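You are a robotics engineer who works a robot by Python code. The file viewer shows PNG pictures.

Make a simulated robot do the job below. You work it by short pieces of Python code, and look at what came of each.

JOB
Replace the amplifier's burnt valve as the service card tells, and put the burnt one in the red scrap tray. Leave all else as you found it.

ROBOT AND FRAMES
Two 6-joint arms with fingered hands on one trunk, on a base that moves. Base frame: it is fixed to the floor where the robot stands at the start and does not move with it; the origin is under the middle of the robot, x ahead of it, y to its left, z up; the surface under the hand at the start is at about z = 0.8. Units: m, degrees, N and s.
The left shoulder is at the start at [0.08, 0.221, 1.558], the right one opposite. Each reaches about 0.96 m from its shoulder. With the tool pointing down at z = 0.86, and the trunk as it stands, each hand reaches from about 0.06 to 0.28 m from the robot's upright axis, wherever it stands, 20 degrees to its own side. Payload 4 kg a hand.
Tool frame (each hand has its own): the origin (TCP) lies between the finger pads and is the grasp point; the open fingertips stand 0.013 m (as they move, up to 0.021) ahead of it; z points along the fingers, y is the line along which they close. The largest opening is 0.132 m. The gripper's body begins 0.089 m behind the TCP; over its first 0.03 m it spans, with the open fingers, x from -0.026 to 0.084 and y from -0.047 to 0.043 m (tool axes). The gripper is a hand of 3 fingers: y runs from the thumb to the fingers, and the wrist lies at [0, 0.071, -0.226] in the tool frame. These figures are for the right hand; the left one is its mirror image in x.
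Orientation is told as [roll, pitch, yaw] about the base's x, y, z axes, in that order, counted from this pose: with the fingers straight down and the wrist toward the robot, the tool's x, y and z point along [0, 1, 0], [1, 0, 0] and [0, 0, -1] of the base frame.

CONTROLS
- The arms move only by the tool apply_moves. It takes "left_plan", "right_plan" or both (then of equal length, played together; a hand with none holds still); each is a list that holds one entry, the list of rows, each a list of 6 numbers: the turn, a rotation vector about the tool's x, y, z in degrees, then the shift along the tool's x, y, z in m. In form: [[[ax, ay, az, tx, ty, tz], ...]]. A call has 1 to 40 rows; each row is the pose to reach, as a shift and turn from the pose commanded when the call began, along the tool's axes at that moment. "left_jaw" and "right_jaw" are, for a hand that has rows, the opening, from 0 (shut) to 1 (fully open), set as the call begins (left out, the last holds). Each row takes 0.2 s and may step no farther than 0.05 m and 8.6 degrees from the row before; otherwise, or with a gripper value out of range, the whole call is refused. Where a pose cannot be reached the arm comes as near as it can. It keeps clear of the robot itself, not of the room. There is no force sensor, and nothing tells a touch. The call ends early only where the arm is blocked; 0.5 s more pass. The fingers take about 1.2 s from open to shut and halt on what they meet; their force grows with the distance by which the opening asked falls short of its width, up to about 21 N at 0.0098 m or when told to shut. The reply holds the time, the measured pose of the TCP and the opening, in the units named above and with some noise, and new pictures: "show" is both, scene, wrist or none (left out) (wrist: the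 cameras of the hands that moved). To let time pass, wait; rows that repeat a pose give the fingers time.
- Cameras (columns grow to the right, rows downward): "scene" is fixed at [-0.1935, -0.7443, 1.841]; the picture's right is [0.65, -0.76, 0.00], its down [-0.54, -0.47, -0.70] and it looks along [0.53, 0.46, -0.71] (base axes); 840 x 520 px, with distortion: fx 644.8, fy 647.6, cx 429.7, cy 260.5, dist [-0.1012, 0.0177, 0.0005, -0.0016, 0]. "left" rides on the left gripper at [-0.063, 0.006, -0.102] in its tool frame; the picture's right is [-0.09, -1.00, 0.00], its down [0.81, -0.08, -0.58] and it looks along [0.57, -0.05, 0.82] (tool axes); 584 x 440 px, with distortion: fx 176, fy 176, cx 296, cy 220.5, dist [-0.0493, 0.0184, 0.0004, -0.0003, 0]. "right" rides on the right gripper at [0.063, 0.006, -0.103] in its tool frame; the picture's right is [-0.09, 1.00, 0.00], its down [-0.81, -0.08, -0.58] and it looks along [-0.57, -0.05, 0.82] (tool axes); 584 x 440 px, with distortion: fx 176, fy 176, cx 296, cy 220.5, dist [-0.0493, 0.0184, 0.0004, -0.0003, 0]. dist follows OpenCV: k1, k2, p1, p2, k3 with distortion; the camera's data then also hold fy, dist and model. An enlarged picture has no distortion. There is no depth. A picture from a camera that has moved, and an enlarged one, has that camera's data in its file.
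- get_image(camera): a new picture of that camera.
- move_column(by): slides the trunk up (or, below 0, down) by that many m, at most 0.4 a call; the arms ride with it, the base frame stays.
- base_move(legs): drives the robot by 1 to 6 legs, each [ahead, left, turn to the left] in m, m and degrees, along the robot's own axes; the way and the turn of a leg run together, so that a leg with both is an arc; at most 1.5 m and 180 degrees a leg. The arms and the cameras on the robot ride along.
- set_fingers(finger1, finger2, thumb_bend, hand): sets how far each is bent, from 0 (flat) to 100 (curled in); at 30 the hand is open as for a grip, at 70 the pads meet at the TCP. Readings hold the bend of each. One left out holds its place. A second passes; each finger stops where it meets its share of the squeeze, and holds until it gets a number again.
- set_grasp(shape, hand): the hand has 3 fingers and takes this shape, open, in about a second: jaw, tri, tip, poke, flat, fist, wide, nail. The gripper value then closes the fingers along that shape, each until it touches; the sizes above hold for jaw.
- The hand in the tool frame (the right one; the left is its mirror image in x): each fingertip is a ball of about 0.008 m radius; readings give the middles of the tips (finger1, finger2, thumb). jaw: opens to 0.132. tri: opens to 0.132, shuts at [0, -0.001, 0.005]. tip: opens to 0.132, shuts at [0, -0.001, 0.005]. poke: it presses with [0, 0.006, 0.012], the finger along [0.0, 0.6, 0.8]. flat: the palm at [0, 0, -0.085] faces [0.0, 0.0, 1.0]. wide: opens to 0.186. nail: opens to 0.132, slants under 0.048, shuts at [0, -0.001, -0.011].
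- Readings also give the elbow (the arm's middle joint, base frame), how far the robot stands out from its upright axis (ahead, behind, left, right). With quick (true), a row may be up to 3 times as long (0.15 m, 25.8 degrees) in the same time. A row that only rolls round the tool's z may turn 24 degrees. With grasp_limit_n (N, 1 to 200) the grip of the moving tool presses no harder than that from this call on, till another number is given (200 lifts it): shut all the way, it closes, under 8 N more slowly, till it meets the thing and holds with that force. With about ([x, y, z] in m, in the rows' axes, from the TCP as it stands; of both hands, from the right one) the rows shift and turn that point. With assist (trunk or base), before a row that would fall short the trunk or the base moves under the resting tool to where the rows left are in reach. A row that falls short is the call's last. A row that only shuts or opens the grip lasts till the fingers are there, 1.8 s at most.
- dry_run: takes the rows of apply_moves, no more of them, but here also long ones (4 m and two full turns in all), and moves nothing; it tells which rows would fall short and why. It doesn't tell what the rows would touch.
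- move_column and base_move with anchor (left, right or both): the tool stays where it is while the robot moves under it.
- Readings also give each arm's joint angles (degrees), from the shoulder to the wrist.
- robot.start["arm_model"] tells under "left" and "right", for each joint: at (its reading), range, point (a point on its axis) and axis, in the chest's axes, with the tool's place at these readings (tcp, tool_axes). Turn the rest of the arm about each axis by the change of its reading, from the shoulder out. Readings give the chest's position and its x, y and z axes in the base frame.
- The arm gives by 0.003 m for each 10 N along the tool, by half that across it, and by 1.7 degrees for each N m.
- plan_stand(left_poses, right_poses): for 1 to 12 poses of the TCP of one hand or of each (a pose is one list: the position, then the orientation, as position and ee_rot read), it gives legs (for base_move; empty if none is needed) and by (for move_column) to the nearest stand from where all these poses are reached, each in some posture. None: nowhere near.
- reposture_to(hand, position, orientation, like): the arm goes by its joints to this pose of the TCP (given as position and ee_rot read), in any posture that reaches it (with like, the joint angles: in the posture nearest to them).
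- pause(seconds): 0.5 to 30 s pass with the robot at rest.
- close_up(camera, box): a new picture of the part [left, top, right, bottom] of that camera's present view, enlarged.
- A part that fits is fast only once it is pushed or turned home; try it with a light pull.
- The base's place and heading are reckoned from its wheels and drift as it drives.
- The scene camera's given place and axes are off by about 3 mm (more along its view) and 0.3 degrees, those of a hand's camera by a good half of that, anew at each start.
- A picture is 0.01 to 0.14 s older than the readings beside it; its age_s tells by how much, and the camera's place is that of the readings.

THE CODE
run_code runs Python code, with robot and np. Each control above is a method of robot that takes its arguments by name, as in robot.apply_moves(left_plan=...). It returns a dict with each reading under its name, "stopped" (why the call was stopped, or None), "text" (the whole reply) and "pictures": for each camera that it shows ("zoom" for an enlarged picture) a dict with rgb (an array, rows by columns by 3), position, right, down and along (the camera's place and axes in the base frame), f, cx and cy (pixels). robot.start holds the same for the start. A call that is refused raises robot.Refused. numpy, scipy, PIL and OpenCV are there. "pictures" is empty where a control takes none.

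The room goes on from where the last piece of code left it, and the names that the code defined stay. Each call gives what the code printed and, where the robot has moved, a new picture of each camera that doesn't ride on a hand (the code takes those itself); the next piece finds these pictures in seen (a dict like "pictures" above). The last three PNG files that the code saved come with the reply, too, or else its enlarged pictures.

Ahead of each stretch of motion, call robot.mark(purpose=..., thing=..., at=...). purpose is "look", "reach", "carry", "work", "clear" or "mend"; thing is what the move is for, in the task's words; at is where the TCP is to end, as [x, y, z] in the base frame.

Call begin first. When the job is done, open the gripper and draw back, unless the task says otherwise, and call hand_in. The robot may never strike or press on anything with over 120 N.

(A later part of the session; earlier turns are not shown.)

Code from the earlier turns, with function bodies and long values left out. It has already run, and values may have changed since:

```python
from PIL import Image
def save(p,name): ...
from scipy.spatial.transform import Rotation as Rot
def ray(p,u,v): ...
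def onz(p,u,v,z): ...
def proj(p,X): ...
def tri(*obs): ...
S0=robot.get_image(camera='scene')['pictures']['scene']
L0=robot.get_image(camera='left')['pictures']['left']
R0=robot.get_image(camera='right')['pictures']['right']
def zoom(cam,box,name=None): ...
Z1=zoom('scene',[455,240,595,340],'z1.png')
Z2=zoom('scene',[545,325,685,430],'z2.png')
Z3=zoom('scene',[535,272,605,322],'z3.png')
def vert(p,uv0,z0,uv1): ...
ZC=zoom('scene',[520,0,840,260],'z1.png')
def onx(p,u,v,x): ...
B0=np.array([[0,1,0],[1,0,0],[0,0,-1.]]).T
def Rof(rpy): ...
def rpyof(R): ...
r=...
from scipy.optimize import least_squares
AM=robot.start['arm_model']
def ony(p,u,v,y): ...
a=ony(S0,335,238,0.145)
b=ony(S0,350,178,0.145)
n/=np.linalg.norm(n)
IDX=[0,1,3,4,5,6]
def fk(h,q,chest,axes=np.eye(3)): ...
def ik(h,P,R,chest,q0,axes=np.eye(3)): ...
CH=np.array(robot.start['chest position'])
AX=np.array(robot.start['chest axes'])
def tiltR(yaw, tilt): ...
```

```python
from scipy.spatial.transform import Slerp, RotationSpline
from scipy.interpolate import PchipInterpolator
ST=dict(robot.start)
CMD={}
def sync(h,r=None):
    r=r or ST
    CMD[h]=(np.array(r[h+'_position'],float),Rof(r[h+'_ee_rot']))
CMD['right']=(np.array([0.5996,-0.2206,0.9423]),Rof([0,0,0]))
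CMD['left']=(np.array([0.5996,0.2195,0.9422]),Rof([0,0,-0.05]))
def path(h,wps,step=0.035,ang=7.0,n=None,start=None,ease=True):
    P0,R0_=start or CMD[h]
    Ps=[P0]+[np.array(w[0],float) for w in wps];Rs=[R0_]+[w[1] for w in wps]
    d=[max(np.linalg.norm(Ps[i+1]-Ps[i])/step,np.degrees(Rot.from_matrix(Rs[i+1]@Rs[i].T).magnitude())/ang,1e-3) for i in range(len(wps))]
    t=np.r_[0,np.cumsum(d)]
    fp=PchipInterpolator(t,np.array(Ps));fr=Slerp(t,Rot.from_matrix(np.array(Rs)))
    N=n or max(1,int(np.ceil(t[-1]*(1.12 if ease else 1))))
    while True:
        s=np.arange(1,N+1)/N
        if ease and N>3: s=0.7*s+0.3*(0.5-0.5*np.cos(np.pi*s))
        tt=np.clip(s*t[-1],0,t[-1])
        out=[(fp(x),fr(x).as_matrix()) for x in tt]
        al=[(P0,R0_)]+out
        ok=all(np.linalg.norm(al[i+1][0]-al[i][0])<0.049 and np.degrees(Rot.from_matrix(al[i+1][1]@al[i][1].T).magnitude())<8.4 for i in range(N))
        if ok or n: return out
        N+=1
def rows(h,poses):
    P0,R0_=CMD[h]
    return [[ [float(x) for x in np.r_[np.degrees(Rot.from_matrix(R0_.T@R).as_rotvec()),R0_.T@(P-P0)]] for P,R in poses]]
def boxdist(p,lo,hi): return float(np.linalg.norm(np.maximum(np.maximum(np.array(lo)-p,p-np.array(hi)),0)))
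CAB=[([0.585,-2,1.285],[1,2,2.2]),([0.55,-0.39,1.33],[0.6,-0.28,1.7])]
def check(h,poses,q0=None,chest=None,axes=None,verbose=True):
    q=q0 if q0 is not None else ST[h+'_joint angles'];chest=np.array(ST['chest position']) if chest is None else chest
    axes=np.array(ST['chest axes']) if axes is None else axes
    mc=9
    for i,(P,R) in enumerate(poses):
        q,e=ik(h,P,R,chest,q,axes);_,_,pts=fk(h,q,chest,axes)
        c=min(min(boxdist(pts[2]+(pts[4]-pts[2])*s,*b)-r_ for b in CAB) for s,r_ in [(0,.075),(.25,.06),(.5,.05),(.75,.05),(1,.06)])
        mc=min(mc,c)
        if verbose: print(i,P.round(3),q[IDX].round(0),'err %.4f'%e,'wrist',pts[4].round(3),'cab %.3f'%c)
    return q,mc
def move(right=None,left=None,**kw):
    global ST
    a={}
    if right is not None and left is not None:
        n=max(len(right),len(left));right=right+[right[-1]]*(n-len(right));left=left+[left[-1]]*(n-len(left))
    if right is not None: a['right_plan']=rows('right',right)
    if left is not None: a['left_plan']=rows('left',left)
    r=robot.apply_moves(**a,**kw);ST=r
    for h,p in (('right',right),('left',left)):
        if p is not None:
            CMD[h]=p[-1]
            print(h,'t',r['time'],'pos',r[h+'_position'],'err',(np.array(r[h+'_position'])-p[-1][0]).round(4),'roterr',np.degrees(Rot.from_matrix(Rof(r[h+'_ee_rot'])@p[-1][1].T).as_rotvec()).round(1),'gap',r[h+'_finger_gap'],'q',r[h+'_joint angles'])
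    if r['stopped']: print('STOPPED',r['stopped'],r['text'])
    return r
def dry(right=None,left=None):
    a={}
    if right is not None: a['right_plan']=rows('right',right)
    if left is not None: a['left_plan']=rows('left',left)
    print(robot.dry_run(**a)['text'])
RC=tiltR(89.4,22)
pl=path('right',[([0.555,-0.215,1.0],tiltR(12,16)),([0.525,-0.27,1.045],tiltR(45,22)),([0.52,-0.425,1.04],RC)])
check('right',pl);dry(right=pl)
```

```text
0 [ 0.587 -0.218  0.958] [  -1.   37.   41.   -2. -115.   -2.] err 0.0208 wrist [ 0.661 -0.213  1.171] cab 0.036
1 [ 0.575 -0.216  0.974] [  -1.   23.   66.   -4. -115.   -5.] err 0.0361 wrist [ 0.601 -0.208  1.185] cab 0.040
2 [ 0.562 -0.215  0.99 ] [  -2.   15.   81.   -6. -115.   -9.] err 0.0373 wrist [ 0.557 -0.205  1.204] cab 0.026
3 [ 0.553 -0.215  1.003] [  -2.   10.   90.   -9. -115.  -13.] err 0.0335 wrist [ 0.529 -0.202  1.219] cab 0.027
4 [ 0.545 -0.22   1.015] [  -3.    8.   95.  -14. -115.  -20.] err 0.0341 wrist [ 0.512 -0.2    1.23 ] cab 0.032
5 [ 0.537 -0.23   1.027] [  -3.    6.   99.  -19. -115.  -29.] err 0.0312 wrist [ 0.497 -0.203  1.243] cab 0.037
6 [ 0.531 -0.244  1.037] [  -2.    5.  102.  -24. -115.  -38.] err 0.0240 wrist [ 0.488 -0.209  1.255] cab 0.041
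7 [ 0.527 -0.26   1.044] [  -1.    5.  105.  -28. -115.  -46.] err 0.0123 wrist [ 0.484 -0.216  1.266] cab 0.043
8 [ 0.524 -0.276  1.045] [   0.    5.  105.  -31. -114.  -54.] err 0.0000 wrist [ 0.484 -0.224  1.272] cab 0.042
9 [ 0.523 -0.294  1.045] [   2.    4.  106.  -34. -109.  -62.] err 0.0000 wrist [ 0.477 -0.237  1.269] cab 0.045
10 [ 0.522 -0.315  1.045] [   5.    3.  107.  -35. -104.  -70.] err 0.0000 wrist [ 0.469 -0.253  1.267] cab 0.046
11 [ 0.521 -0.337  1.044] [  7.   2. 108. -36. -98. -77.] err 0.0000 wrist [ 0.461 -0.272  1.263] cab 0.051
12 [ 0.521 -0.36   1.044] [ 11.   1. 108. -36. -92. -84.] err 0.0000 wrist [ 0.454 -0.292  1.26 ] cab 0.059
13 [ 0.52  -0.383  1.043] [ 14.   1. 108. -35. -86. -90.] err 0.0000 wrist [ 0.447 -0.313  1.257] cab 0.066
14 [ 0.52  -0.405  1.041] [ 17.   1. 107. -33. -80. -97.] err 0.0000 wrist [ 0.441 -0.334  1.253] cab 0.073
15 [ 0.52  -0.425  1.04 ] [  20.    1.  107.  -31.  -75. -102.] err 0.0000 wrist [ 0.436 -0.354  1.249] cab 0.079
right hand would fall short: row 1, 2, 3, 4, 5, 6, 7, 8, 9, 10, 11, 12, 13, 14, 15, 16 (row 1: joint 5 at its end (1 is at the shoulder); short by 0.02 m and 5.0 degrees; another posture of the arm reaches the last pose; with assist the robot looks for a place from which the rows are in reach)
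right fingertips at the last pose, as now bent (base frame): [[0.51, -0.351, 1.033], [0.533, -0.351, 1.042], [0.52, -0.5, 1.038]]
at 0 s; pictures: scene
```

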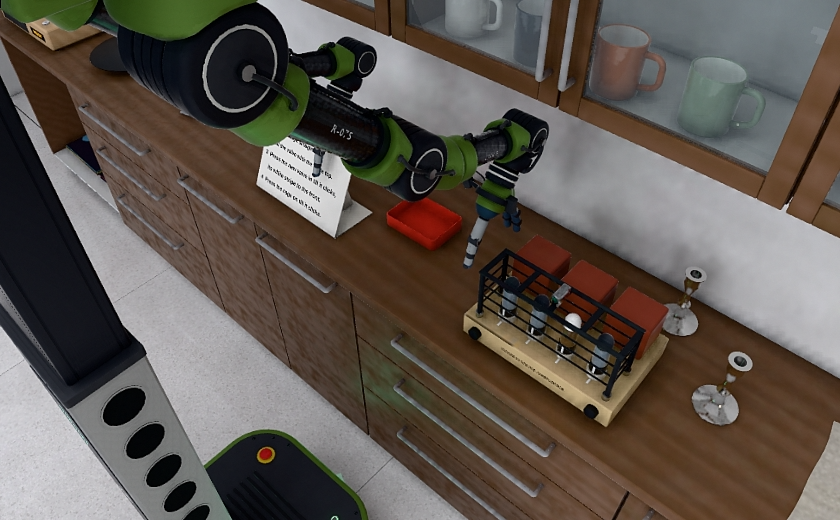

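```python
def handpts(h,gap):
    g=gap/2+0.008;pts=[]
    for x,sg in ((0.012,1),(-0.012,1),(0,-1)):
        tip=np.array([x,sg*g,0.005]);kn=np.array([x,sg*max(0.04,0.03+0.55*g),-0.04]);b=np.array([x,sg*0.035,-0.09])
        for s in np.linspace(0,1,4):
            pts.append((tip+(kn-tip)*s,0.009+0.003*s));pts.append((kn+(b-kn)*s,0.013))
    m=1 if h=='right' else -1
    for x in (-0.026,0.03,0.084):
        for y in (-0.047,0.043):
            for z in (-0.089,-0.12): pts.append((np.array([m*x,y,z]),0.002))
    return np.array([p for p,r in pts]),np.array([r for p,r in pts])
OBS={'cage':([0.485,-0.58,0.8],[0.575,-0.272,0.979]),'grip':([0.51,-0.434,0.97],[0.552,-0.417,1.0]),'trafo':([0.585,-0.58,0.8],[0.69,-0.275,0.965]),
     'chassis':([0.47,-0.6,0.8],[0.695,-0.253,0.852]),'card':([0.49,0.14,0.8],[0.6,0.45,1.02]),'table':([0.39,-2,0],[1,2,0.8]),'wall':([0.875,-2,0],[1,2,2])}
def hclear(h,poses,gap,obs=None):
    hp,hr=handpts(h,gap);res={}
    for k,b in (obs or OBS).items():
        res[k]=min((round(min(boxdist(P+R@p,*b)-r for p,r in zip(hp,hr)),3),i) for i,(P,R) in enumerate(poses))
    return res
def jpath(h,qs,goal,chest=None,axes=None,n=60):
    chest=np.array(ST['chest position']) if chest is None else chest;axes=np.array(ST['chest axes']) if axes is None else axes
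    qs=[np.array(ST[h+'_joint angles'],float)]+[np.array(q,float) for q in qs]
    d=[np.linalg.norm(qs[i+1]-qs[i]) for i in range(len(qs)-1)];t=np.r_[0,np.cumsum(d)]
    f=PchipInterpolator(t,np.array(qs));ss=np.linspace(0,1,n)
    raw=[fk(h,f(s*t[-1]),chest,axes)[:2] for s in ss]
    def on(R): return Rot.from_matrix(R).as_matrix()
    e0=CMD[h][0]-raw[0][0];e1=goal[0]-raw[-1][0]
    r0=Rot.from_matrix(CMD[h][1]@on(raw[0][1]).T).as_rotvec();r1=Rot.from_matrix(goal[1]@on(raw[-1][1]).T).as_rotvec()
    w=[(P+e0*(1-s)+e1*s,Rot.from_rotvec(r0*(1-s)+r1*s).as_matrix()@on(R)) for (P,R),s in zip(raw,ss)]
    return path(h,w[1:])
goal=(np.array([0.515,-0.425,1.035]),RC)
qg,e=ik('right',*goal,CH,[20,1,0,107,-31,-75,-102],AX);print(qg,e)
pl=jpath('right',[[-1,8,0,94,-12,-106,-22],qg],goal)
check('right',pl);print(hclear('right',pl,0.132));print(hclear('right',pl,0.05));dry(right=pl)
```

```text
[  20.6713   -0.2103    0.      106.7194  -31.401   -74.5273 -102.2904] 3.895906920724516e-11
0 [ 0.602 -0.222  0.94 ] [  -0.   36.   43.   -1. -114.   -1.] err 0.0000 wrist [ 0.656 -0.218  1.17 ] cab 0.039
1 [ 0.603 -0.222  0.941] [  -1.   31.   52.   -2. -114.   -2.] err 0.0000 wrist [ 0.639 -0.216  1.175] cab 0.045
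2 [ 0.603 -0.223  0.946] [  -1.   26.   61.   -4. -113.   -4.] err 0.0000 wrist [ 0.618 -0.214  1.182] cab 0.043
3 [ 0.6   -0.224  0.955] [  -1.   21.   70.   -5. -112.   -7.] err 0.0000 wrist [ 0.594 -0.213  1.191] cab 0.034
4 [ 0.595 -0.225  0.967] [  -1.   17.   78.   -7. -111.  -10.] err 0.0000 wrist [ 0.568 -0.213  1.202] cab 0.025
5 [ 0.589 -0.226  0.982] [  -1.   13.   86.   -9. -109.  -14.] err 0.0000 wrist [ 0.543 -0.213  1.213] cab 0.023
6 [ 0.584 -0.227  0.995] [  -1.    9.   92.  -11. -107.  -20.] err 0.0000 wrist [ 0.52  -0.213  1.223] cab 0.030
7 [ 0.582 -0.23   1.004] [  -1.    7.   95.  -13. -104.  -26.] err 0.0000 wrist [ 0.506 -0.215  1.228] cab 0.038
8 [ 0.58  -0.239  1.011] [   0.    5.   98.  -16. -101.  -33.] err 0.0000 wrist [ 0.494 -0.224  1.231] cab 0.046
9 [ 0.577 -0.253  1.018] [  2.   4. 100. -18. -98. -41.] err 0.0000 wrist [ 0.484 -0.236  1.234] cab 0.053
10 [ 0.573 -0.27   1.023] [  4.   3. 102. -20. -95. -49.] err 0.0000 wrist [ 0.475 -0.25   1.237] cab 0.060
11 [ 0.568 -0.289  1.026] [  6.   2. 103. -22. -92. -57.] err 0.0000 wrist [ 0.468 -0.266  1.239] cab 0.063
12 [ 0.562 -0.309  1.029] [  9.   1. 105. -24. -89. -65.] err 0.0000 wrist [ 0.461 -0.281  1.241] cab 0.066
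13 [ 0.555 -0.33   1.031] [ 11.   1. 105. -25. -86. -73.] err 0.0000 wrist [ 0.454 -0.296  1.242] cab 0.070
14 [ 0.547 -0.351  1.032] [ 13.   0. 106. -27. -83. -80.] err 0.0000 wrist [ 0.449 -0.31   1.243] cab 0.074
15 [ 0.539 -0.372  1.033] [ 16.   0. 106. -28. -81. -86.] err 0.0000 wrist [ 0.443 -0.323  1.244] cab 0.077
16 [ 0.531 -0.391  1.034] [ 17.  -0. 107. -29. -78. -92.] err 0.0000 wrist [ 0.439 -0.334  1.244] cab 0.080
17 [ 0.523 -0.409  1.034] [ 19.  -0. 107. -30. -76. -97.] err 0.0000 wrist [ 0.435 -0.345  1.244] cab 0.084
18 [ 0.515 -0.425  1.035] [  21.   -0.  107.  -31.  -75. -102.] err 0.0000 wrist [ 0.431 -0.354  1.244] cab 0.086
{'cage': (np.float64(-0.009), 8), 'grip': (np.float64(0.0), 14), 'trafo': (np.float64(0.033), 0), 'chassis': (np.float64(0.067), 2), 'card': (np.float64(0.274), 2), 'table': (np.float64(0.115), 2), 'wall': (np.float64(0.188), 1)}
{'cage': (np.float64(0.008), 9), 'grip': (np.float64(0.016), 16), 'trafo': (np.float64(0.03), 8), 'chassis': (np.float64(0.075), 1), 'card': (np.float64(0.274), 2), 'table': (np.float64(0.122), 1), 'wall': (np.float64(0.214), 0)}
every row is in reach
right fingertips at the last pose, as now bent (base frame): [[0.505, -0.351, 1.028], [0.528, -0.351, 1.037], [0.515, -0.5, 1.033]]
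at 0 s; pictures: scene
```

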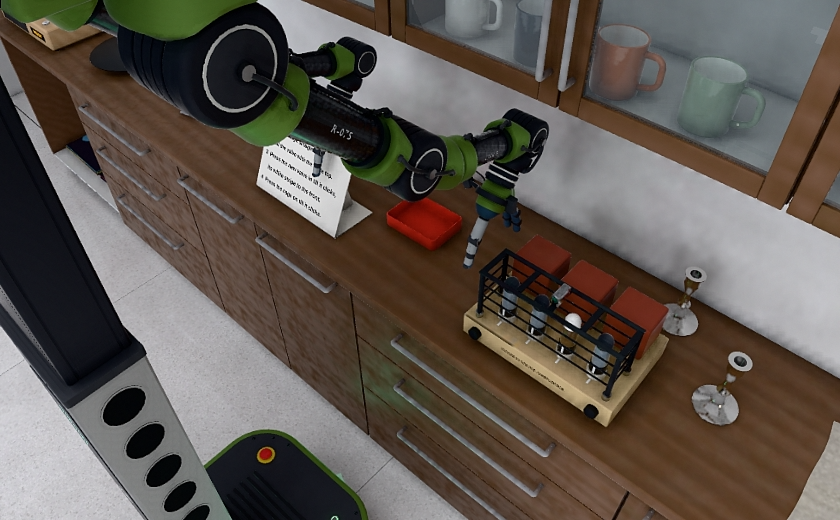

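```python
goal=(np.array([0.52,-0.425,1.042]),RC)
qg,e=ik('right',*goal,CH,[20,1,0,107,-31,-75,-102],AX)
pl=jpath('right',[[-2,4,0,105,-13,-108,-26],qg],goal)
q,mc=check('right',pl,verbose=False);c=hclear('right',pl,0.05);print(mc,c,len(pl))
assert mc>0.015 and c['cage'][0]>0.015
robot.mark(purpose='reach',thing='cage',at=[0.52,-0.425,1.042])
r=move(right=pl,right_jaw=0.36,show='wrist')
R1=r['pictures']['right'];save(R1,'r.png');print(r['text'])
zoom('scene',[240,90,420,250],'z1.png');
```

```text
0.006371125556683455 {'cage': (np.float64(0.031), 10), 'grip': (np.float64(0.022), 16), 'trafo': (np.float64(0.034), 0), 'chassis': (np.float64(0.081), 0), 'card': (np.float64(0.269), 3), 'table': (np.float64(0.127), 0), 'wall': (np.float64(0.213), 0)} 19
Traceback (most recent call last):
  File "code12", line 5, in <module>
    assert mc>0.015 and c['cage'][0]>0.015
           ^^^^^^^^^^^^^^^^^^^^^^^^^^^^^^^
AssertionError
at 0 s; pictures: none, as the robot has not moved
```

```python
res=[]
for via in ([-2,2,0,101,-13,-104,-26],[-3,-2,0,106,-13,-102,-26],[-3,0,0,102,-12,-100,-20],[-4,2,0,100,-14,-106,-32],[-3,-3,0,104,-12,-98,-22]):
    pl=jpath('right',[via,qg],goal)
    q,mc=check('right',pl,verbose=False);c=hclear('right',pl,0.05,{k:OBS[k] for k in ('cage','grip','trafo')});print(via,round(mc,3),c,len(pl));res.append(pl)
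```

```text
[-2, 2, 0, 101, -13, -104, -26] 0.044 {'cage': (np.float64(0.017), 9), 'grip': (np.float64(0.023), 16), 'trafo': (np.float64(0.034), 0)} 19
[-3, -2, 0, 106, -13, -102, -26] 0.046 {'cage': (np.float64(0.013), 10), 'grip': (np.float64(0.018), 16), 'trafo': (np.float64(0.036), 0)} 19
[-3, 0, 0, 102, -12, -100, -20] 0.045 {'cage': (np.float64(0.02), 10), 'grip': (np.float64(0.024), 17), 'trafo': (np.float64(0.035), 0)} 20
[-4, 2, 0, 100, -14, -106, -32] 0.045 {'cage': (np.float64(0.013), 10), 'grip': (np.float64(0.022), 15), 'trafo': (np.float64(0.04), 0)} 18
[-3, -3, 0, 104, -12, -98, -22] 0.049 {'cage': (np.float64(0.007), 10), 'grip': (np.float64(0.017), 16), 'trafo': (np.float64(0.035), 0)} 19
at 0 s; pictures: none, as the robot has not moved
```

```python
robot.mark(purpose='reach',thing='cage',at=[0.52,-0.425,1.042])
r=move(right=res[2],right_jaw=0.36,show='wrist')
R1=r['pictures']['right'];save(R1,'r.png');print(r['text'])
zoom('scene',[240,90,420,250],'z1.png');
```

```text
right t 5.3 pos [0.519, -0.4257, 1.0436] err [-0.001  -0.0007  0.0016] roterr [ 0.1  0.2 -0. ] gap 0.0462 q [20.9, 0.4, 0.0, 107.8, -31.0, -75.9, -103.4]
time: 5.3
left_position: [0.5992, 0.2187, 0.9424]
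left_ee_rot: [0.0, 0.1, -0.1]
left_finger_gap: 0.1321
left_shape: jaw
left_bend: [30.0, 30.0, 30.0]
left_fingertips: [[-0.0117, 0.0735, 0.0054], [0.0125, 0.0743, 0.0047], [0.0007, -0.0747, 0.0044]]
left_joint angles: [0.0, 38.9, 0.0, 37.0, 0.0, -115.7, -0.1]
left_elbow: [0.3482, 0.2209, 1.2886]
right_position: [0.519, -0.4257, 1.0436]
right_ee_rot: [-21.8, -0.3, 89.4]
right_finger_gap: 0.0462
right_shape: jaw
right_bend: [56.0, 56.0, 56.0]
right_fingertips: [[0.0119, 0.0312, 0.0049], [-0.0123, 0.0322, 0.0048], [-0.0003, -0.0327, 0.0046]]
right_joint angles: [20.9, 0.4, 0.0, 107.8, -31.0, -75.9, -103.4]
right_elbow: [0.1182, -0.2346, 1.1815]
right joints allow a turn about the tool's z of: [60.0, -50.0]
trunk travel left (down, up): [-0.811, 0.029]
robot x, y, heading: [-0.0019, -0.0001, -0.3]
stands out: [0.725, 0.29, 0.292, 0.496]
chest position: [0.0044, 0.0002, 1.5581]
chest axes: [[1.0, 0.0, -0.0027], [0.0, 1.0, 0.0003], [0.0027, -0.0003, 1.0]]
at 5 s; pictures: scene, r.png, z1.png
```

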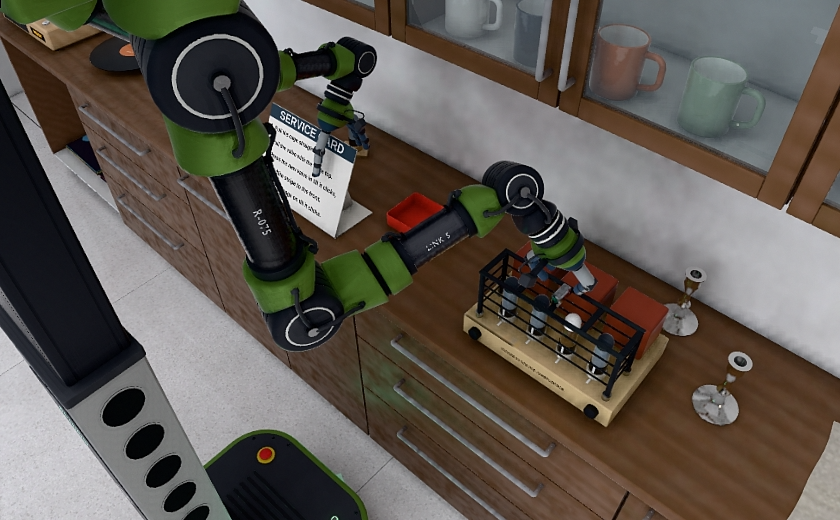

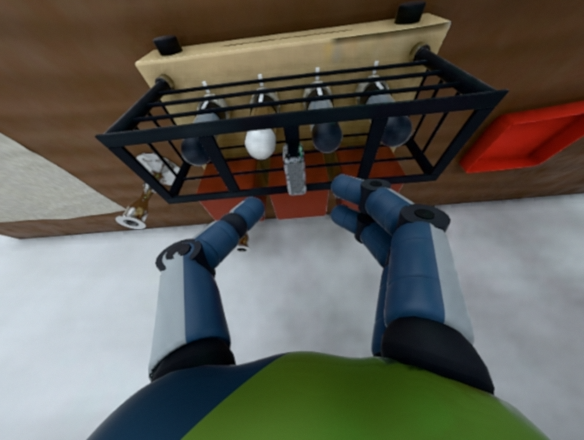

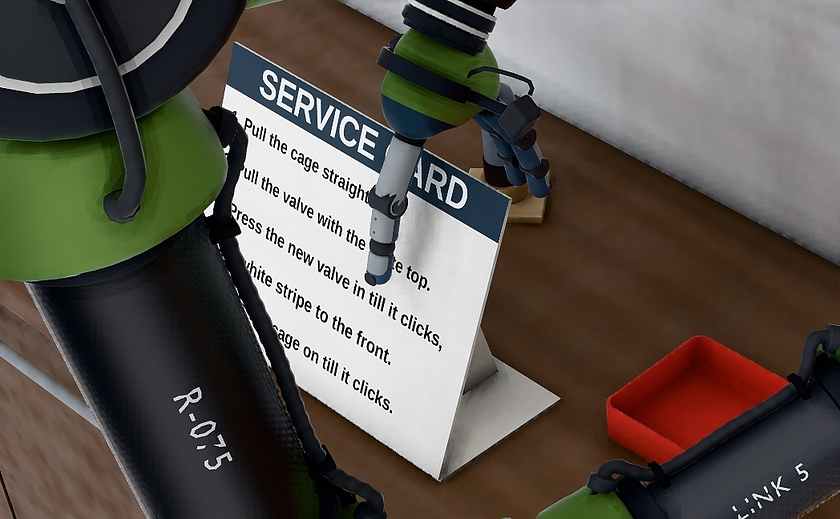

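```python
A1=zoom('right',[240,105,350,205],'z1.png')
A2=zoom('right',[85,45,245,215],'z2.png')
A3=zoom('right',[350,20,520,195],'z3.png')
print(A1['position'])
```

```text
[ 0.4232 -0.42    1.1163]
at 5 s; pictures: z1.png, z2.png, z3.png
```

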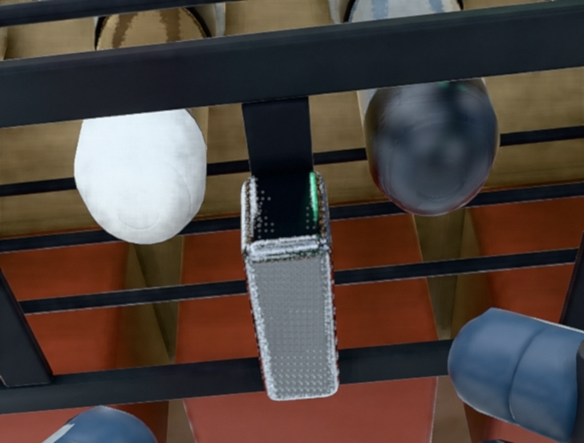

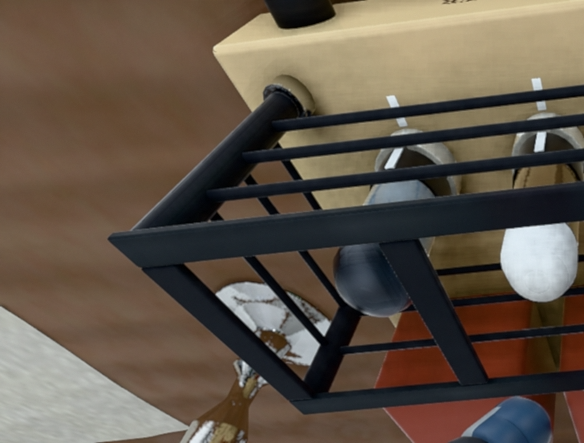

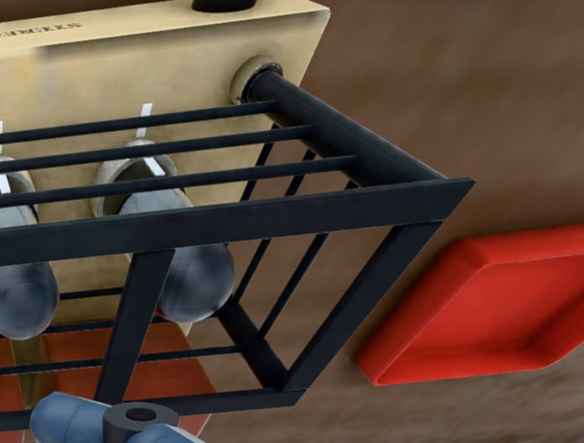

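```python
print('cage FL',tri((Z1,178,165),(A3,475,181)))
print('cage RL',tri((Z1,319,43),(A3,296,406)))
print('cage RR',tri((Z2,566,27),(A2,303,415)))
print('cage FR',tri((Z2,449,166),(A2,107,238)))
print('grip RL',tri((Z3,357,115),(A1,339,397)))
print('grip RR',tri((Z3,432,155),(A1,267,402)))
print('grip FR',tri((Z3,305,285),(A1,244,250)))
print('grip FL',tri((Z3,232,240),(A1,331,242)))
print('mark1 front end',tri((Z1,278,438),(A3,148,104)))
print('mark3 front end',tri((Z2,123,182),(A2,536,79)))
print('mark4 front end',tri((Z2,275,281),(A2,391,96)))
print('chassis FR top',tri((Z2,400,423),(A2,214,53)))
print('chassis FL top',tri((Z1,102,385),(A3,330,12)))
print('white dome centre',tri((Z1,669,418),(A1,141,180)))
print('dome2',tri((Z1,506,320),(A1,432,150)))
print('tray corner',tri((S0,432,238),(A3,376,386)), onz(A3,376,386,0.83),onz(A3,480,265,0.83))
ZK=zoom('scene',[330,110,390,170],'z1.png')
ZK2=zoom('scene',[240,90,420,250])
print('card top',ony(ZK2,512,198,0.145))
print('stand',onz(ZK2,543,224,0.8),onz(ZK2,550,188,0.8),onz(ZK2,470,169,0.812))
```

```text
cage FL (array([ 0.4856, -0.2765,  0.9834]), [0.0019095920378012208, 0.0019095920378013878])
cage RL (array([ 0.5603, -0.2839,  0.9921]), [0.0012139127809354029, 0.001213912780935413])
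cage RR (array([ 0.5654, -0.5784,  0.9833]), [0.0019016660685114868, 0.0019016660685112405])
cage FR (array([ 0.4829, -0.5773,  0.9833]), [0.00029462788194059656, 0.00029462788194060035])
grip RL (array([ 0.5462, -0.4194,  1.0054]), [0.0023924720427727516, 0.0023924720427728123])
grip RR (array([ 0.546 , -0.4346,  1.0056]), [0.0018836902791767684, 0.0018836902791767207])
grip FR (array([ 0.5108, -0.4334,  1.0005]), [0.0013709725199222186, 0.0013709725199223084])
grip FL (array([ 0.5136, -0.4175,  0.9976]), [0.0012307356216103, 0.001230735621610289])
mark1 front end (array([ 0.499 , -0.3216,  0.8519]), [0.0012385058586171145, 0.0012385058586170624])
mark3 front end (array([ 0.4961, -0.4604,  0.8532]), [0.0006636288760343649, 0.0006636288760343198])
mark4 front end (array([ 0.494 , -0.5293,  0.8555]), [0.0008962825486320728, 0.0008962825486320507])
chassis FR top (array([ 0.4707, -0.5957,  0.8563]), [0.0013201303619765077, 0.0013201303619764474])
chassis FL top (array([ 0.4765, -0.2543,  0.852 ]), [0.0017647221004614727, 0.0017647221004614773])
white dome centre (array([ 0.5281, -0.4607,  0.9485]), [0.0012526943407187895, 0.0012526943407190053])
dome2 (array([ 0.5365, -0.3892,  0.9377]), [0.0007106192985831295, 0.0007106192985829525])
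tray corner (array([ 0.6772, -0.0451,  0.8224]), [0.044617434582208855, 0.04461743458220893]) [ 0.7267 -0.0453  0.83  ] [ 0.6171 -0.0544  0.83  ]
card top [0.5894 0.145  0.9991]
stand [0.7656 0.3093 0.8   ] [0.8061 0.3411 0.8   ] [0.7694 0.3998 0.812 ]
at 5 s; pictures: z1.png
```

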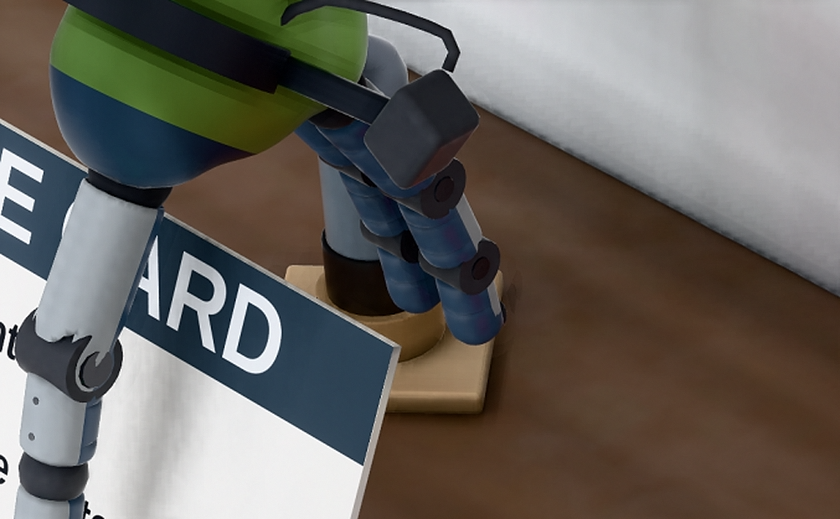

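```python
for z in (0.998,1.002,1.006):
    c=[onz(A1,*uv,z) for uv in [(339,397),(267,402),(244,250),(331,242)]];print(z,np.mean(c,0),np.array(c)[:,:2].ravel())
for z in (0.978,0.982,0.986):
    c=[onz(A3,475,181,z),onz(A3,296,406,z),onz(A2,303,415,z),onz(A2,107,238,z)];print(z,np.mean(c,0),np.array(c)[:,:2].ravel())
GC=np.array([0.527,-0.4262,0.9935])
robot.mark(purpose='reach',thing='cage',at=GC.tolist())
r=move(right=path('right',[(GC,RC)],step=0.018),show='wrist')
R2=r['pictures']['right'];save(R2,'r.png')
zoom('right',[220,140,380,280],'z1.png');zoom('scene',[520,255,620,335],'z2.png');
```

```text
0.998 [ 0.5361 -0.4263  0.998 ] [ 0.558  -0.4183  0.5573 -0.4352  0.5145 -0.4339  0.5148 -0.4176]
1.002 [ 0.5323 -0.426   1.002 ] [ 0.5534 -0.4184  0.5528 -0.4346  0.5114 -0.4334  0.5117 -0.4177]
1.006 [ 0.5285 -0.4258  1.006 ] [ 0.5489 -0.4184  0.5483 -0.4341  0.5083 -0.433   0.5086 -0.4178]
0.978 [ 0.5319 -0.4266  0.978 ] [ 0.4901 -0.2685  0.5778 -0.268   0.574  -0.5861  0.4856 -0.5838]
0.982 [ 0.5287 -0.4264  0.982 ] [ 0.4882 -0.2728  0.5733 -0.2724  0.5696 -0.5813  0.4838 -0.579 ]
0.986 [ 0.5256 -0.4262  0.986 ] [ 0.4862 -0.2772  0.5688 -0.2768  0.5653 -0.5765  0.482  -0.5743]
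right t 6.7 pos [0.5266, -0.4259, 0.9939] err [-0.0004  0.0003  0.0004] roterr [ 0.2  0.1 -0. ] gap 0.0462 q [20.6, 0.4, 0.0, 99.7, -32.5, -69.1, -98.6]
at 7 s; pictures: scene, r.png, z1.png, z2.png
```

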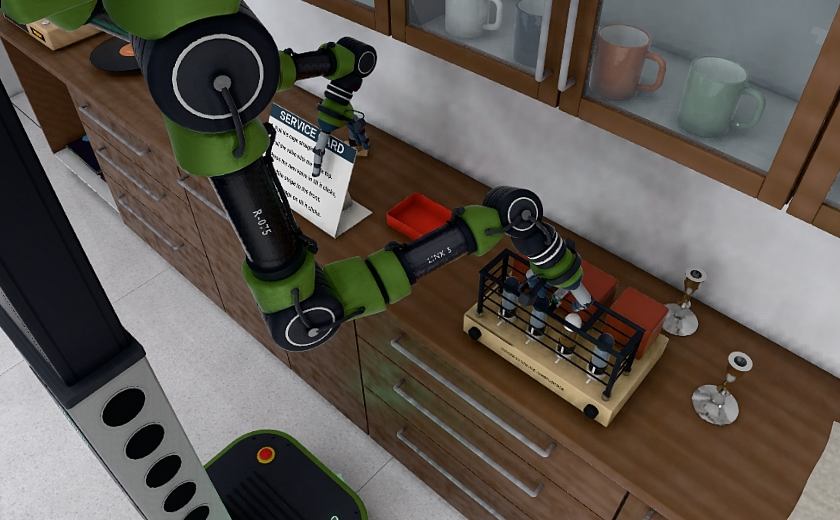

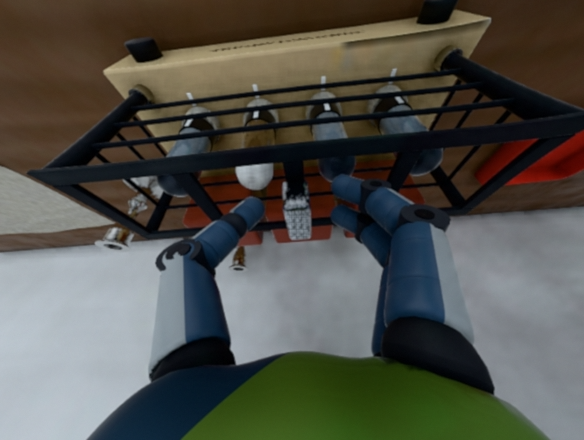

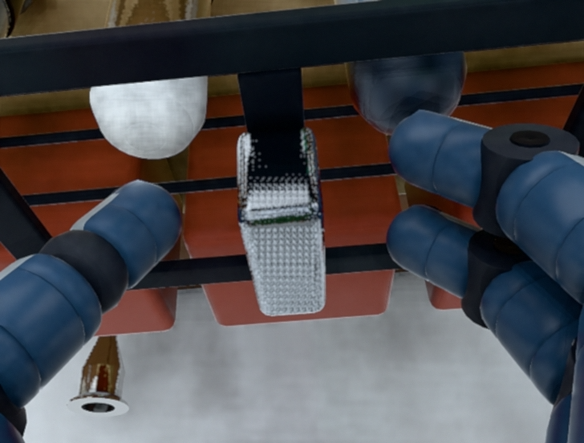

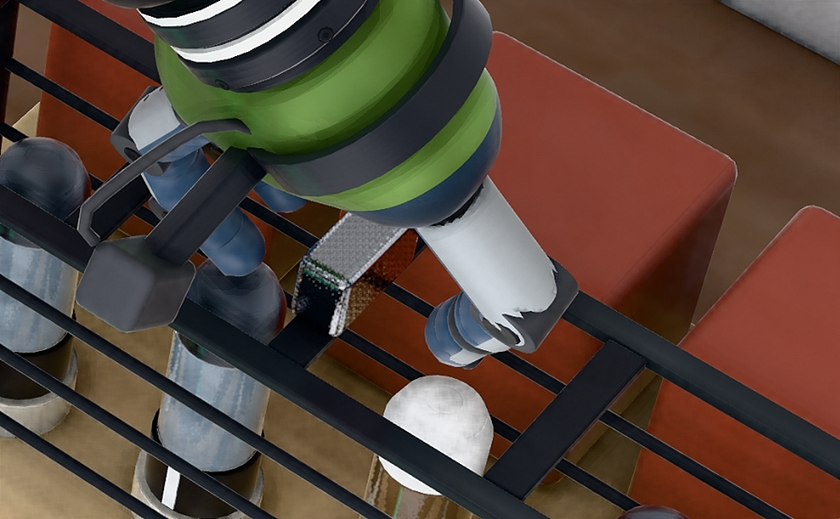

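```python
B1=zoom('right',[220,140,380,280])
SB=zoom('scene',[520,255,620,335])
for a,b in [((339,397),(324,313)),((267,402),(260,317)),((244,250),(240,220)),((331,242),(322,212)),((243,183),(238,138)),((324,174),(312,131))]:
    print(tri((A1,*a),(B1,*b)))
def tips(h,r=None):
    r=r or ST
    return np.array(r[h+'_position'])+np.array(r[h+'_fingertips'])@Rof(r[h+'_ee_rot']).T
T=tips('right');print(T);print(proj(B1,T));print(proj(SB,T))
print('cage FR',tri((A2,107,238),(R2,26,173)))
```

```text
(array([ 0.5496, -0.4186,  1.0054]), [0.00015053447985569413, 0.00015053447985575365])
(array([ 0.5489, -0.4343,  1.0055]), [6.899516899361532e-05, 6.899516899344341e-05])
(array([ 0.508 , -0.4329,  1.0064]), [2.6742314255346493e-05, 2.674231425547003e-05])
(array([ 0.509 , -0.4179,  1.0055]), [0.00010262846929735015, 0.00010262846929722869])
(array([ 0.5105, -0.4336,  0.9832]), [0.00011176301947408662, 0.0001117630194742369])
(array([ 0.5106, -0.418 ,  0.9832]), [0.00024970851924392305, 0.0002497085192438733])
[[ 0.5177 -0.3945  0.9851]
 [ 0.5401 -0.3938  0.9943]
 [ 0.5283 -0.4586  0.9895]]
[[425.5555 151.1445]
 [423.5552 245.028 ]
 [143.4259 223.5417]]
[[235.969  236.9675]
 [283.3327 168.2163]
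 [458.6298 320.0322]]
cage FR (array([ 0.4838, -0.5791,  0.9819]), [4.006334267919026e-05, 4.0063342679091245e-05])
at 7 s; pictures: 044_zoom.png, 045_zoom.png
```

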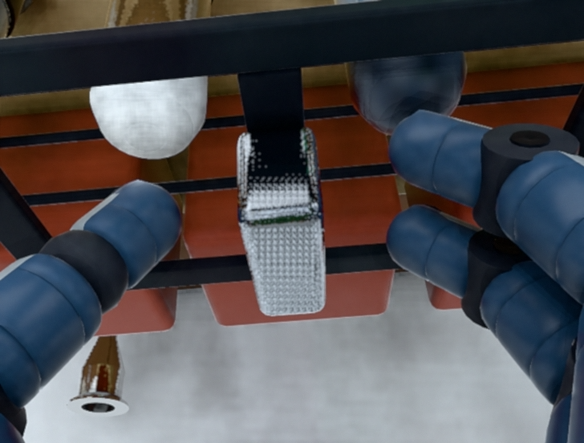

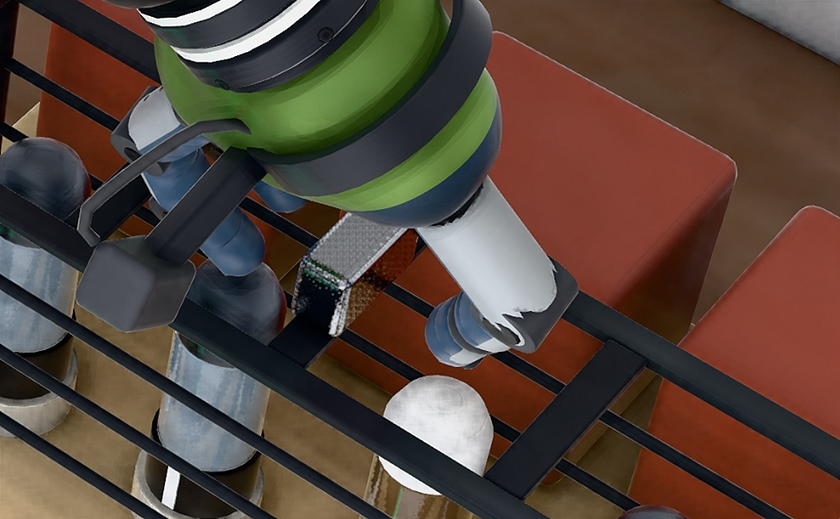

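```python
SEEDS=[[0,30,0,60,0,-90,0],[0,20,0,70,40,-70,90],[0,20,0,70,-40,-70,-90],[0,20,0,70,40,-70,-90],[0,20,0,70,-40,-70,90],[0,30,0,50,0,-30,165],[0,30,0,50,0,-30,-165]]
def best(h,P,R,chest):
    out=[]
    for q0 in SEEDS:
        q,e=ik(h,np.array(P,float),R,np.array(chest,float),q0,AX)
        if e<1e-3:
            return q
    return None
def fmt(q): return 'none' if q is None else str(q[IDX].round(0).astype(int).tolist())
for bx,by,dz in [(0,0,-0.15),(0.05,0,-0.15),(0.05,0,-0.25)]:
    print('holder',bx,by,dz)
    for yaw in range(-180,180,30):
        print('  ',yaw,fmt(best('left',[0.775,0.365,0.905],tiltR(yaw,0),CH+[bx,by,dz])))
for bx,by,dz in [(0.05,-0.25,-0.15),(0.05,-0.4,-0.15)]:
    print('socket',bx,by,dz)
    for yaw in range(-180,180,30):
        print('  ',yaw,fmt(best('left',[0.53,-0.46,0.945],tiltR(yaw,0),CH+[bx,by,dz])),fmt(best('left',[0.53,-0.46,1.03],tiltR(yaw,0),CH+[bx,by,dz])))
    for P in ([0.5,-0.07,0.94],[0.5,-0.07,1.05],[0.527,-0.426,1.11],[0.527,-0.426,0.996]):
        print('  cage R',fmt(best('right',P,RC,CH+[bx,by,dz])),'L',fmt(best('left',P,RC,CH+[bx,by,dz])))
```

```text
holder 0 0 -0.15
   -180 [13, 47, 41, 11, -49, 163]
   -150 [10, 48, 39, -17, -50, -153]
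   -120 [7, 60, 16, -38, -55, -110]
   -90 none
   -60 none
   -30 none
   0 none
   30 none
   60 none
   90 none
   120 none
   150 [16, 54, 27, 34, -56, 121]
holder 0.05 0 -0.15
   -180 [14, 35, 62, 11, -59, 163]
   -150 [11, 36, 61, -14, -59, -158]
   -120 [8, 40, 53, -33, -70, -123]
   -90 [7, 50, 35, -40, -82, -92]
   -60 none
   -30 none
   0 none
   30 none
   60 none
   90 none
   120 [19, 48, 39, 40, -81, 97]
   150 [17, 39, 55, 31, -68, 128]
holder 0.05 0 -0.25
   -180 [14, 38, 74, 9, -73, 166]
   -150 [11, 38, 74, -13, -74, -161]
   -120 [8, 42, 67, -31, -83, -131]
   -90 [7, 49, 54, -40, -96, -103]
   -60 [7, 59, 34, -38, -107, -74]
   -30 none
   0 none
   30 none
   60 none
   90 [19, 57, 38, 39, -106, 79]
   120 [19, 48, 56, 39, -94, 108]
   150 [17, 41, 68, 29, -81, 136]
socket 0.05 -0.25 -0.15
   -180 [-53, 27, 82, -31, -83, -131] [-53, 32, 90, -31, -94, -137]
   -150 [-54, 33, 73, -40, -98, -105] [-54, 37, 81, -42, -107, -113]
   -120 [-53, 40, 61, -40, -113, -79] none
   -90 none none
   -60 none none
   -30 none none
   0 none none
   30 [-41, 39, 63, 41, -111, 82] none
   60 [-40, 32, 74, 39, -96, 108] [-40, 36, 82, 41, -105, 116]
   90 [-42, 27, 83, 29, -82, 135] [-42, 31, 91, 29, -92, 141]
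   120 [-45, 24, 88, 10, -73, 166] [-45, 29, 95, 9, -85, 168]
   150 [-49, 24, 87, -13, -73, -161] [-49, 29, 95, -12, -85, -164]
  cage R none L [6, -11, 127, 42, -97, 88]
  cage R none L [6, -1, 139, 46, -113, 103]
  cage R none L [-46, 26, 113, 14, -96, 134]
  cage R [-20, 0, 127, -50, -113, -87] L [-46, 16, 105, 14, -79, 130]
socket 0.05 -0.4 -0.15
   -180 [-40, 11, 106, -25, -85, -145] [-40, 17, 113, -25, -97, -150]
   -150 [-43, 16, 100, -38, -99, -119] [-43, 21, 107, -41, -109, -128]
   -120 none none
   -90 none none
   -60 none none
   -30 none none
   0 none none
   30 none none
   60 [-27, 19, 95, 43, -110, 103] none
   90 [-28, 14, 102, 35, -94, 127] [-28, 20, 109, 36, -105, 135]
   120 [-31, 10, 107, 18, -82, 154] [-31, 16, 115, 18, -95, 158]
   150 none none
  cage R none L [32, -3, 120, 49, -114, 71]
  cage R none L none
  cage R none L [-29, 15, 131, 26, -106, 127]
  cage R none L [-29, 3, 122, 25, -88, 118]
at 7 s; pictures: none, as the robot has not moved
```

```python
def intool(p,u,v,x,h='right',r=None):
    r=r or ST
    P=np.array(r[h+'_position']);R=Rof(r[h+'_ee_rot']);o,d=ray(p,u,v);o=R.T@(o-P);d=R.T@d
    return o+d*(x-o[0])/d[0]
print('distal joint',intool(R2,372,186,0.021),'mid joint',intool(R2,425,214,0.023))
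print('thumb distal',intool(R2,232,222,0.004),'thumb mid',intool(R2,178,252,0.011))
print('open: distal',intool(R0,424,184,0.021,r=robot.start),'mid',intool(R0,445,218,0.023,r=robot.start))
# valve profile along the known axis
for z in (0.852,0.865,0.885,0.9,0.92,0.93,0.94,0.95,0.965):
    X=[0.5275,-0.4605,z];print(z,proj(Z2,X),proj(Z1,X),proj(A1,X),proj(B1,X))
V1=zoom('right',[225,70,305,205],'z1.png');V2=zoom('scene',[550,305,595,370],'z2.png')
```

```text
distal joint [ 0.021   0.0419 -0.0155] mid joint [ 0.023   0.0507 -0.0475]
thumb distal [ 0.004  -0.0407 -0.0148] thumb mid [ 0.011  -0.0546 -0.0466]
open: distal [ 0.021   0.069  -0.0191] mid [ 0.023   0.0567 -0.0515]
0.852 [[168.251  133.9975]] [[628.0764 584.3264]] [[163.833 -13.838]] [[173.7005 -78.2364]]
0.865 [[173.2601 114.0212]] [[633.4755 562.7945]] [[161.4349   6.1892]] [[171.2824 -59.7838]]
0.885 [[181.118   82.6838]] [[641.9454 529.0166]] [[157.4374  39.5721]] [[167.1959 -28.5996]]
0.9 [[187.1355  58.6858]] [[648.4315 503.1498]] [[154.1633  66.9135]] [[163.7959  -2.6545]]
0.92 [[195.3299  26.0065]] [[657.264  467.9257]] [[149.3739 106.9098]] [[158.734   35.9732]]
0.93 [[199.5024   9.3665]] [[661.7614 449.9899]] [[146.7741 128.6204]] [[155.9413  57.2842]]
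0.94 [[203.7264  -7.4786]] [[666.3143 431.833 ]] [[144.0216 151.607 ]] [[152.9493  80.1166]]
0.95 [[208.0027 -24.5327]] [[670.9236 413.4508]] [[141.1024 175.9854]] [[149.7357 104.6396]]
0.965 [[214.5176 -50.5143]] [[677.9459 385.446 ]] [[136.3764 215.4522]] [[144.443  145.0285]]
at 7 s; pictures: z1.png, z2.png
```

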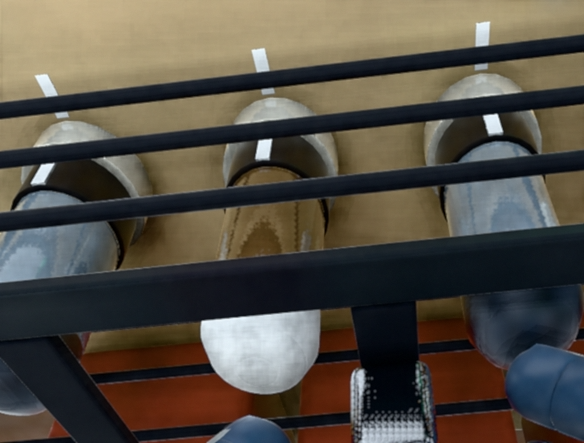

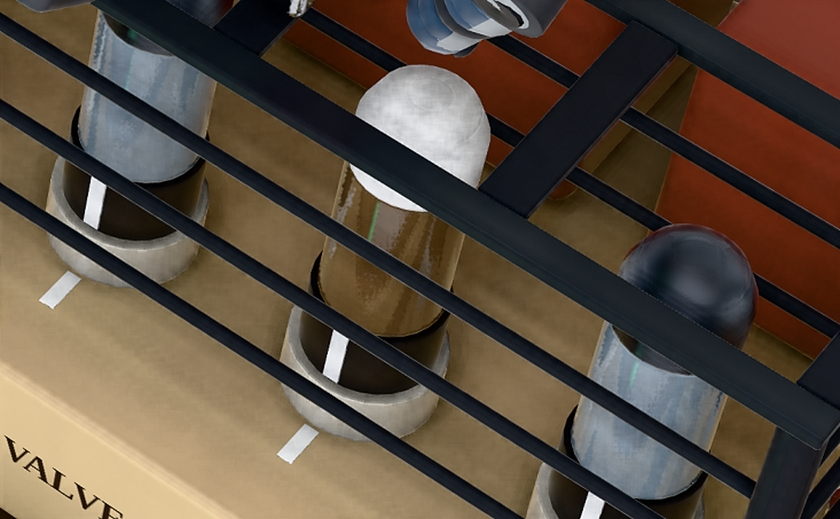

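```python
robot.mark(purpose='work',thing='cage',at=[0.527,-0.4262,1.03])
r=move(right=[CMD['right']],right_jaw=0.0,show='wrist')
R3=r['pictures']['right'];G0=dict(r);print(r['right_fingertips'],r['right_bend'])
C0a=zoom('right',[20,60,200,250]);C0b=zoom('right',[410,10,584,220])
if 0.008<r['right_finger_gap']<0.02:
    P=CMD['right'][0]
    r=move(right=[(P+[0,0,dz],RC) for dz in (0.004,0.009,0.015,0.021,0.028,0.036)],show='wrist')
    R4=r['pictures']['right'];save(R4,'r.png')
    S4=zoom('scene',[450,220,690,440],'z1.png');S4b=zoom('scene',[570,345,660,420],'z2.png')
```

```text
right t 8.8 pos [0.5264, -0.4267, 0.9949] err [-0.0006 -0.0005  0.0014] roterr [0.2 0.1 0.1] gap 0.0118 q [20.6, 0.4, 0.0, 99.6, -32.4, -69.0, -98.6]
[[0.0125, 0.0137, 0.0051], [-0.012, 0.0137, 0.0054], [-0.0001, -0.0127, 0.0037]] [67.0, 67.0, 67.0]
right t 10.5 pos [0.5267, -0.4269, 1.0311] err [-0.0003 -0.0007  0.0016] roterr [ 0.2  0.1 -0. ] gap 0.0117 q [20.6, 1.0, 0.0, 105.1, -31.4, -74.2, -101.9]
at 10 s; pictures: scene, r.png, z1.png, z2.png
```

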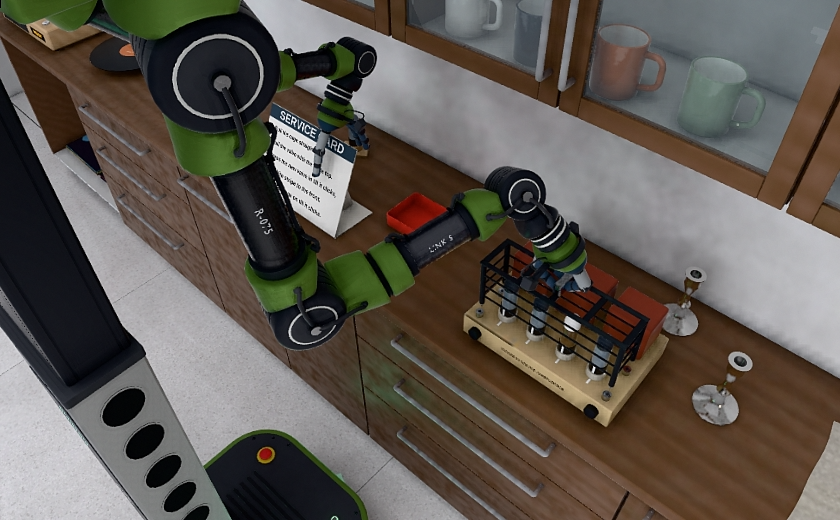

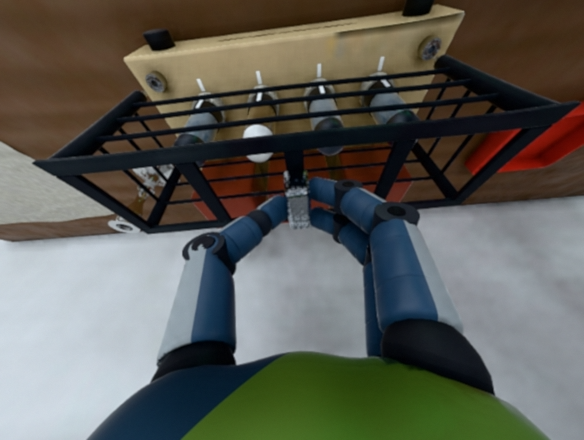

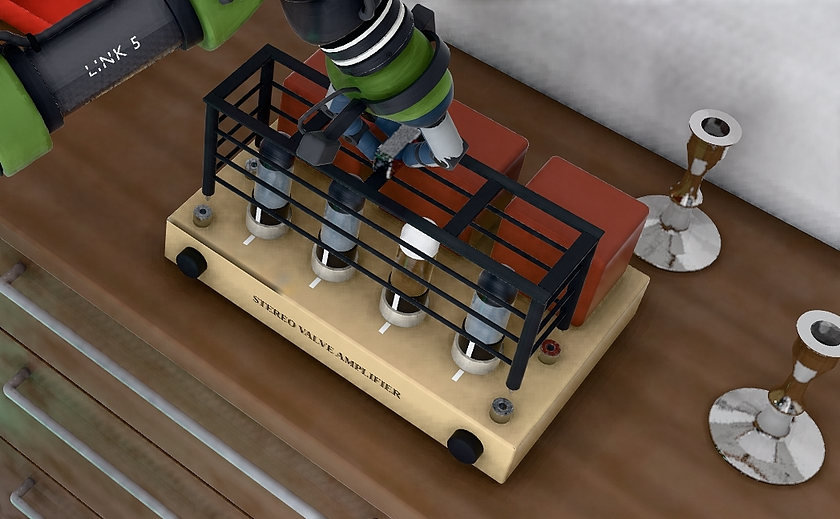

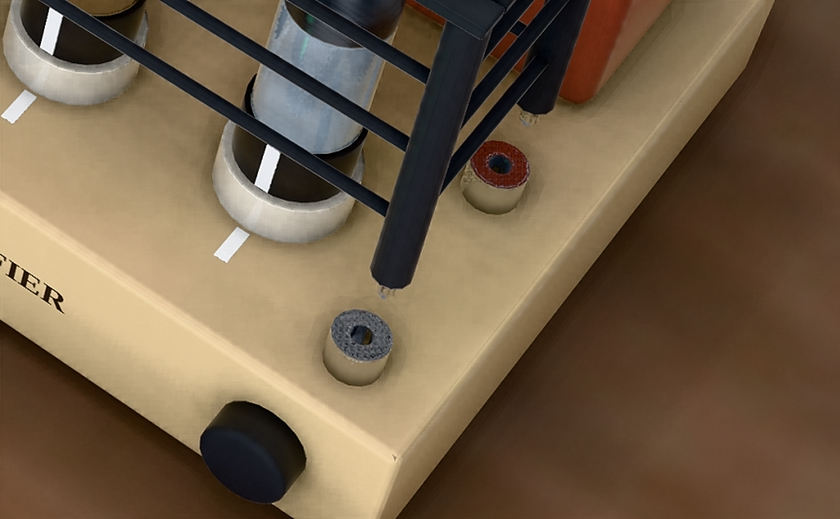

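```python
C1a=zoom('right',[20,60,200,250]);C1b=zoom('right',[410,10,584,220])
im=np.vstack([np.hstack([C0a['rgb'],C0b['rgb']]),np.hstack([C1a['rgb'],C1b['rgb']])]);Image.fromarray(im).save('z1.png')
H1=zoom('right',[115,55,205,125]);H2=zoom('right',[395,20,485,90])
Image.fromarray(np.hstack([H1['rgb'],H2['rgb']])).save('z2.png')
S4c=zoom('scene',[462,275,542,335],'z3.png');G1=dict(ST)
```

```text
at 10 s; pictures: z1.png, z2.png, z3.png
```

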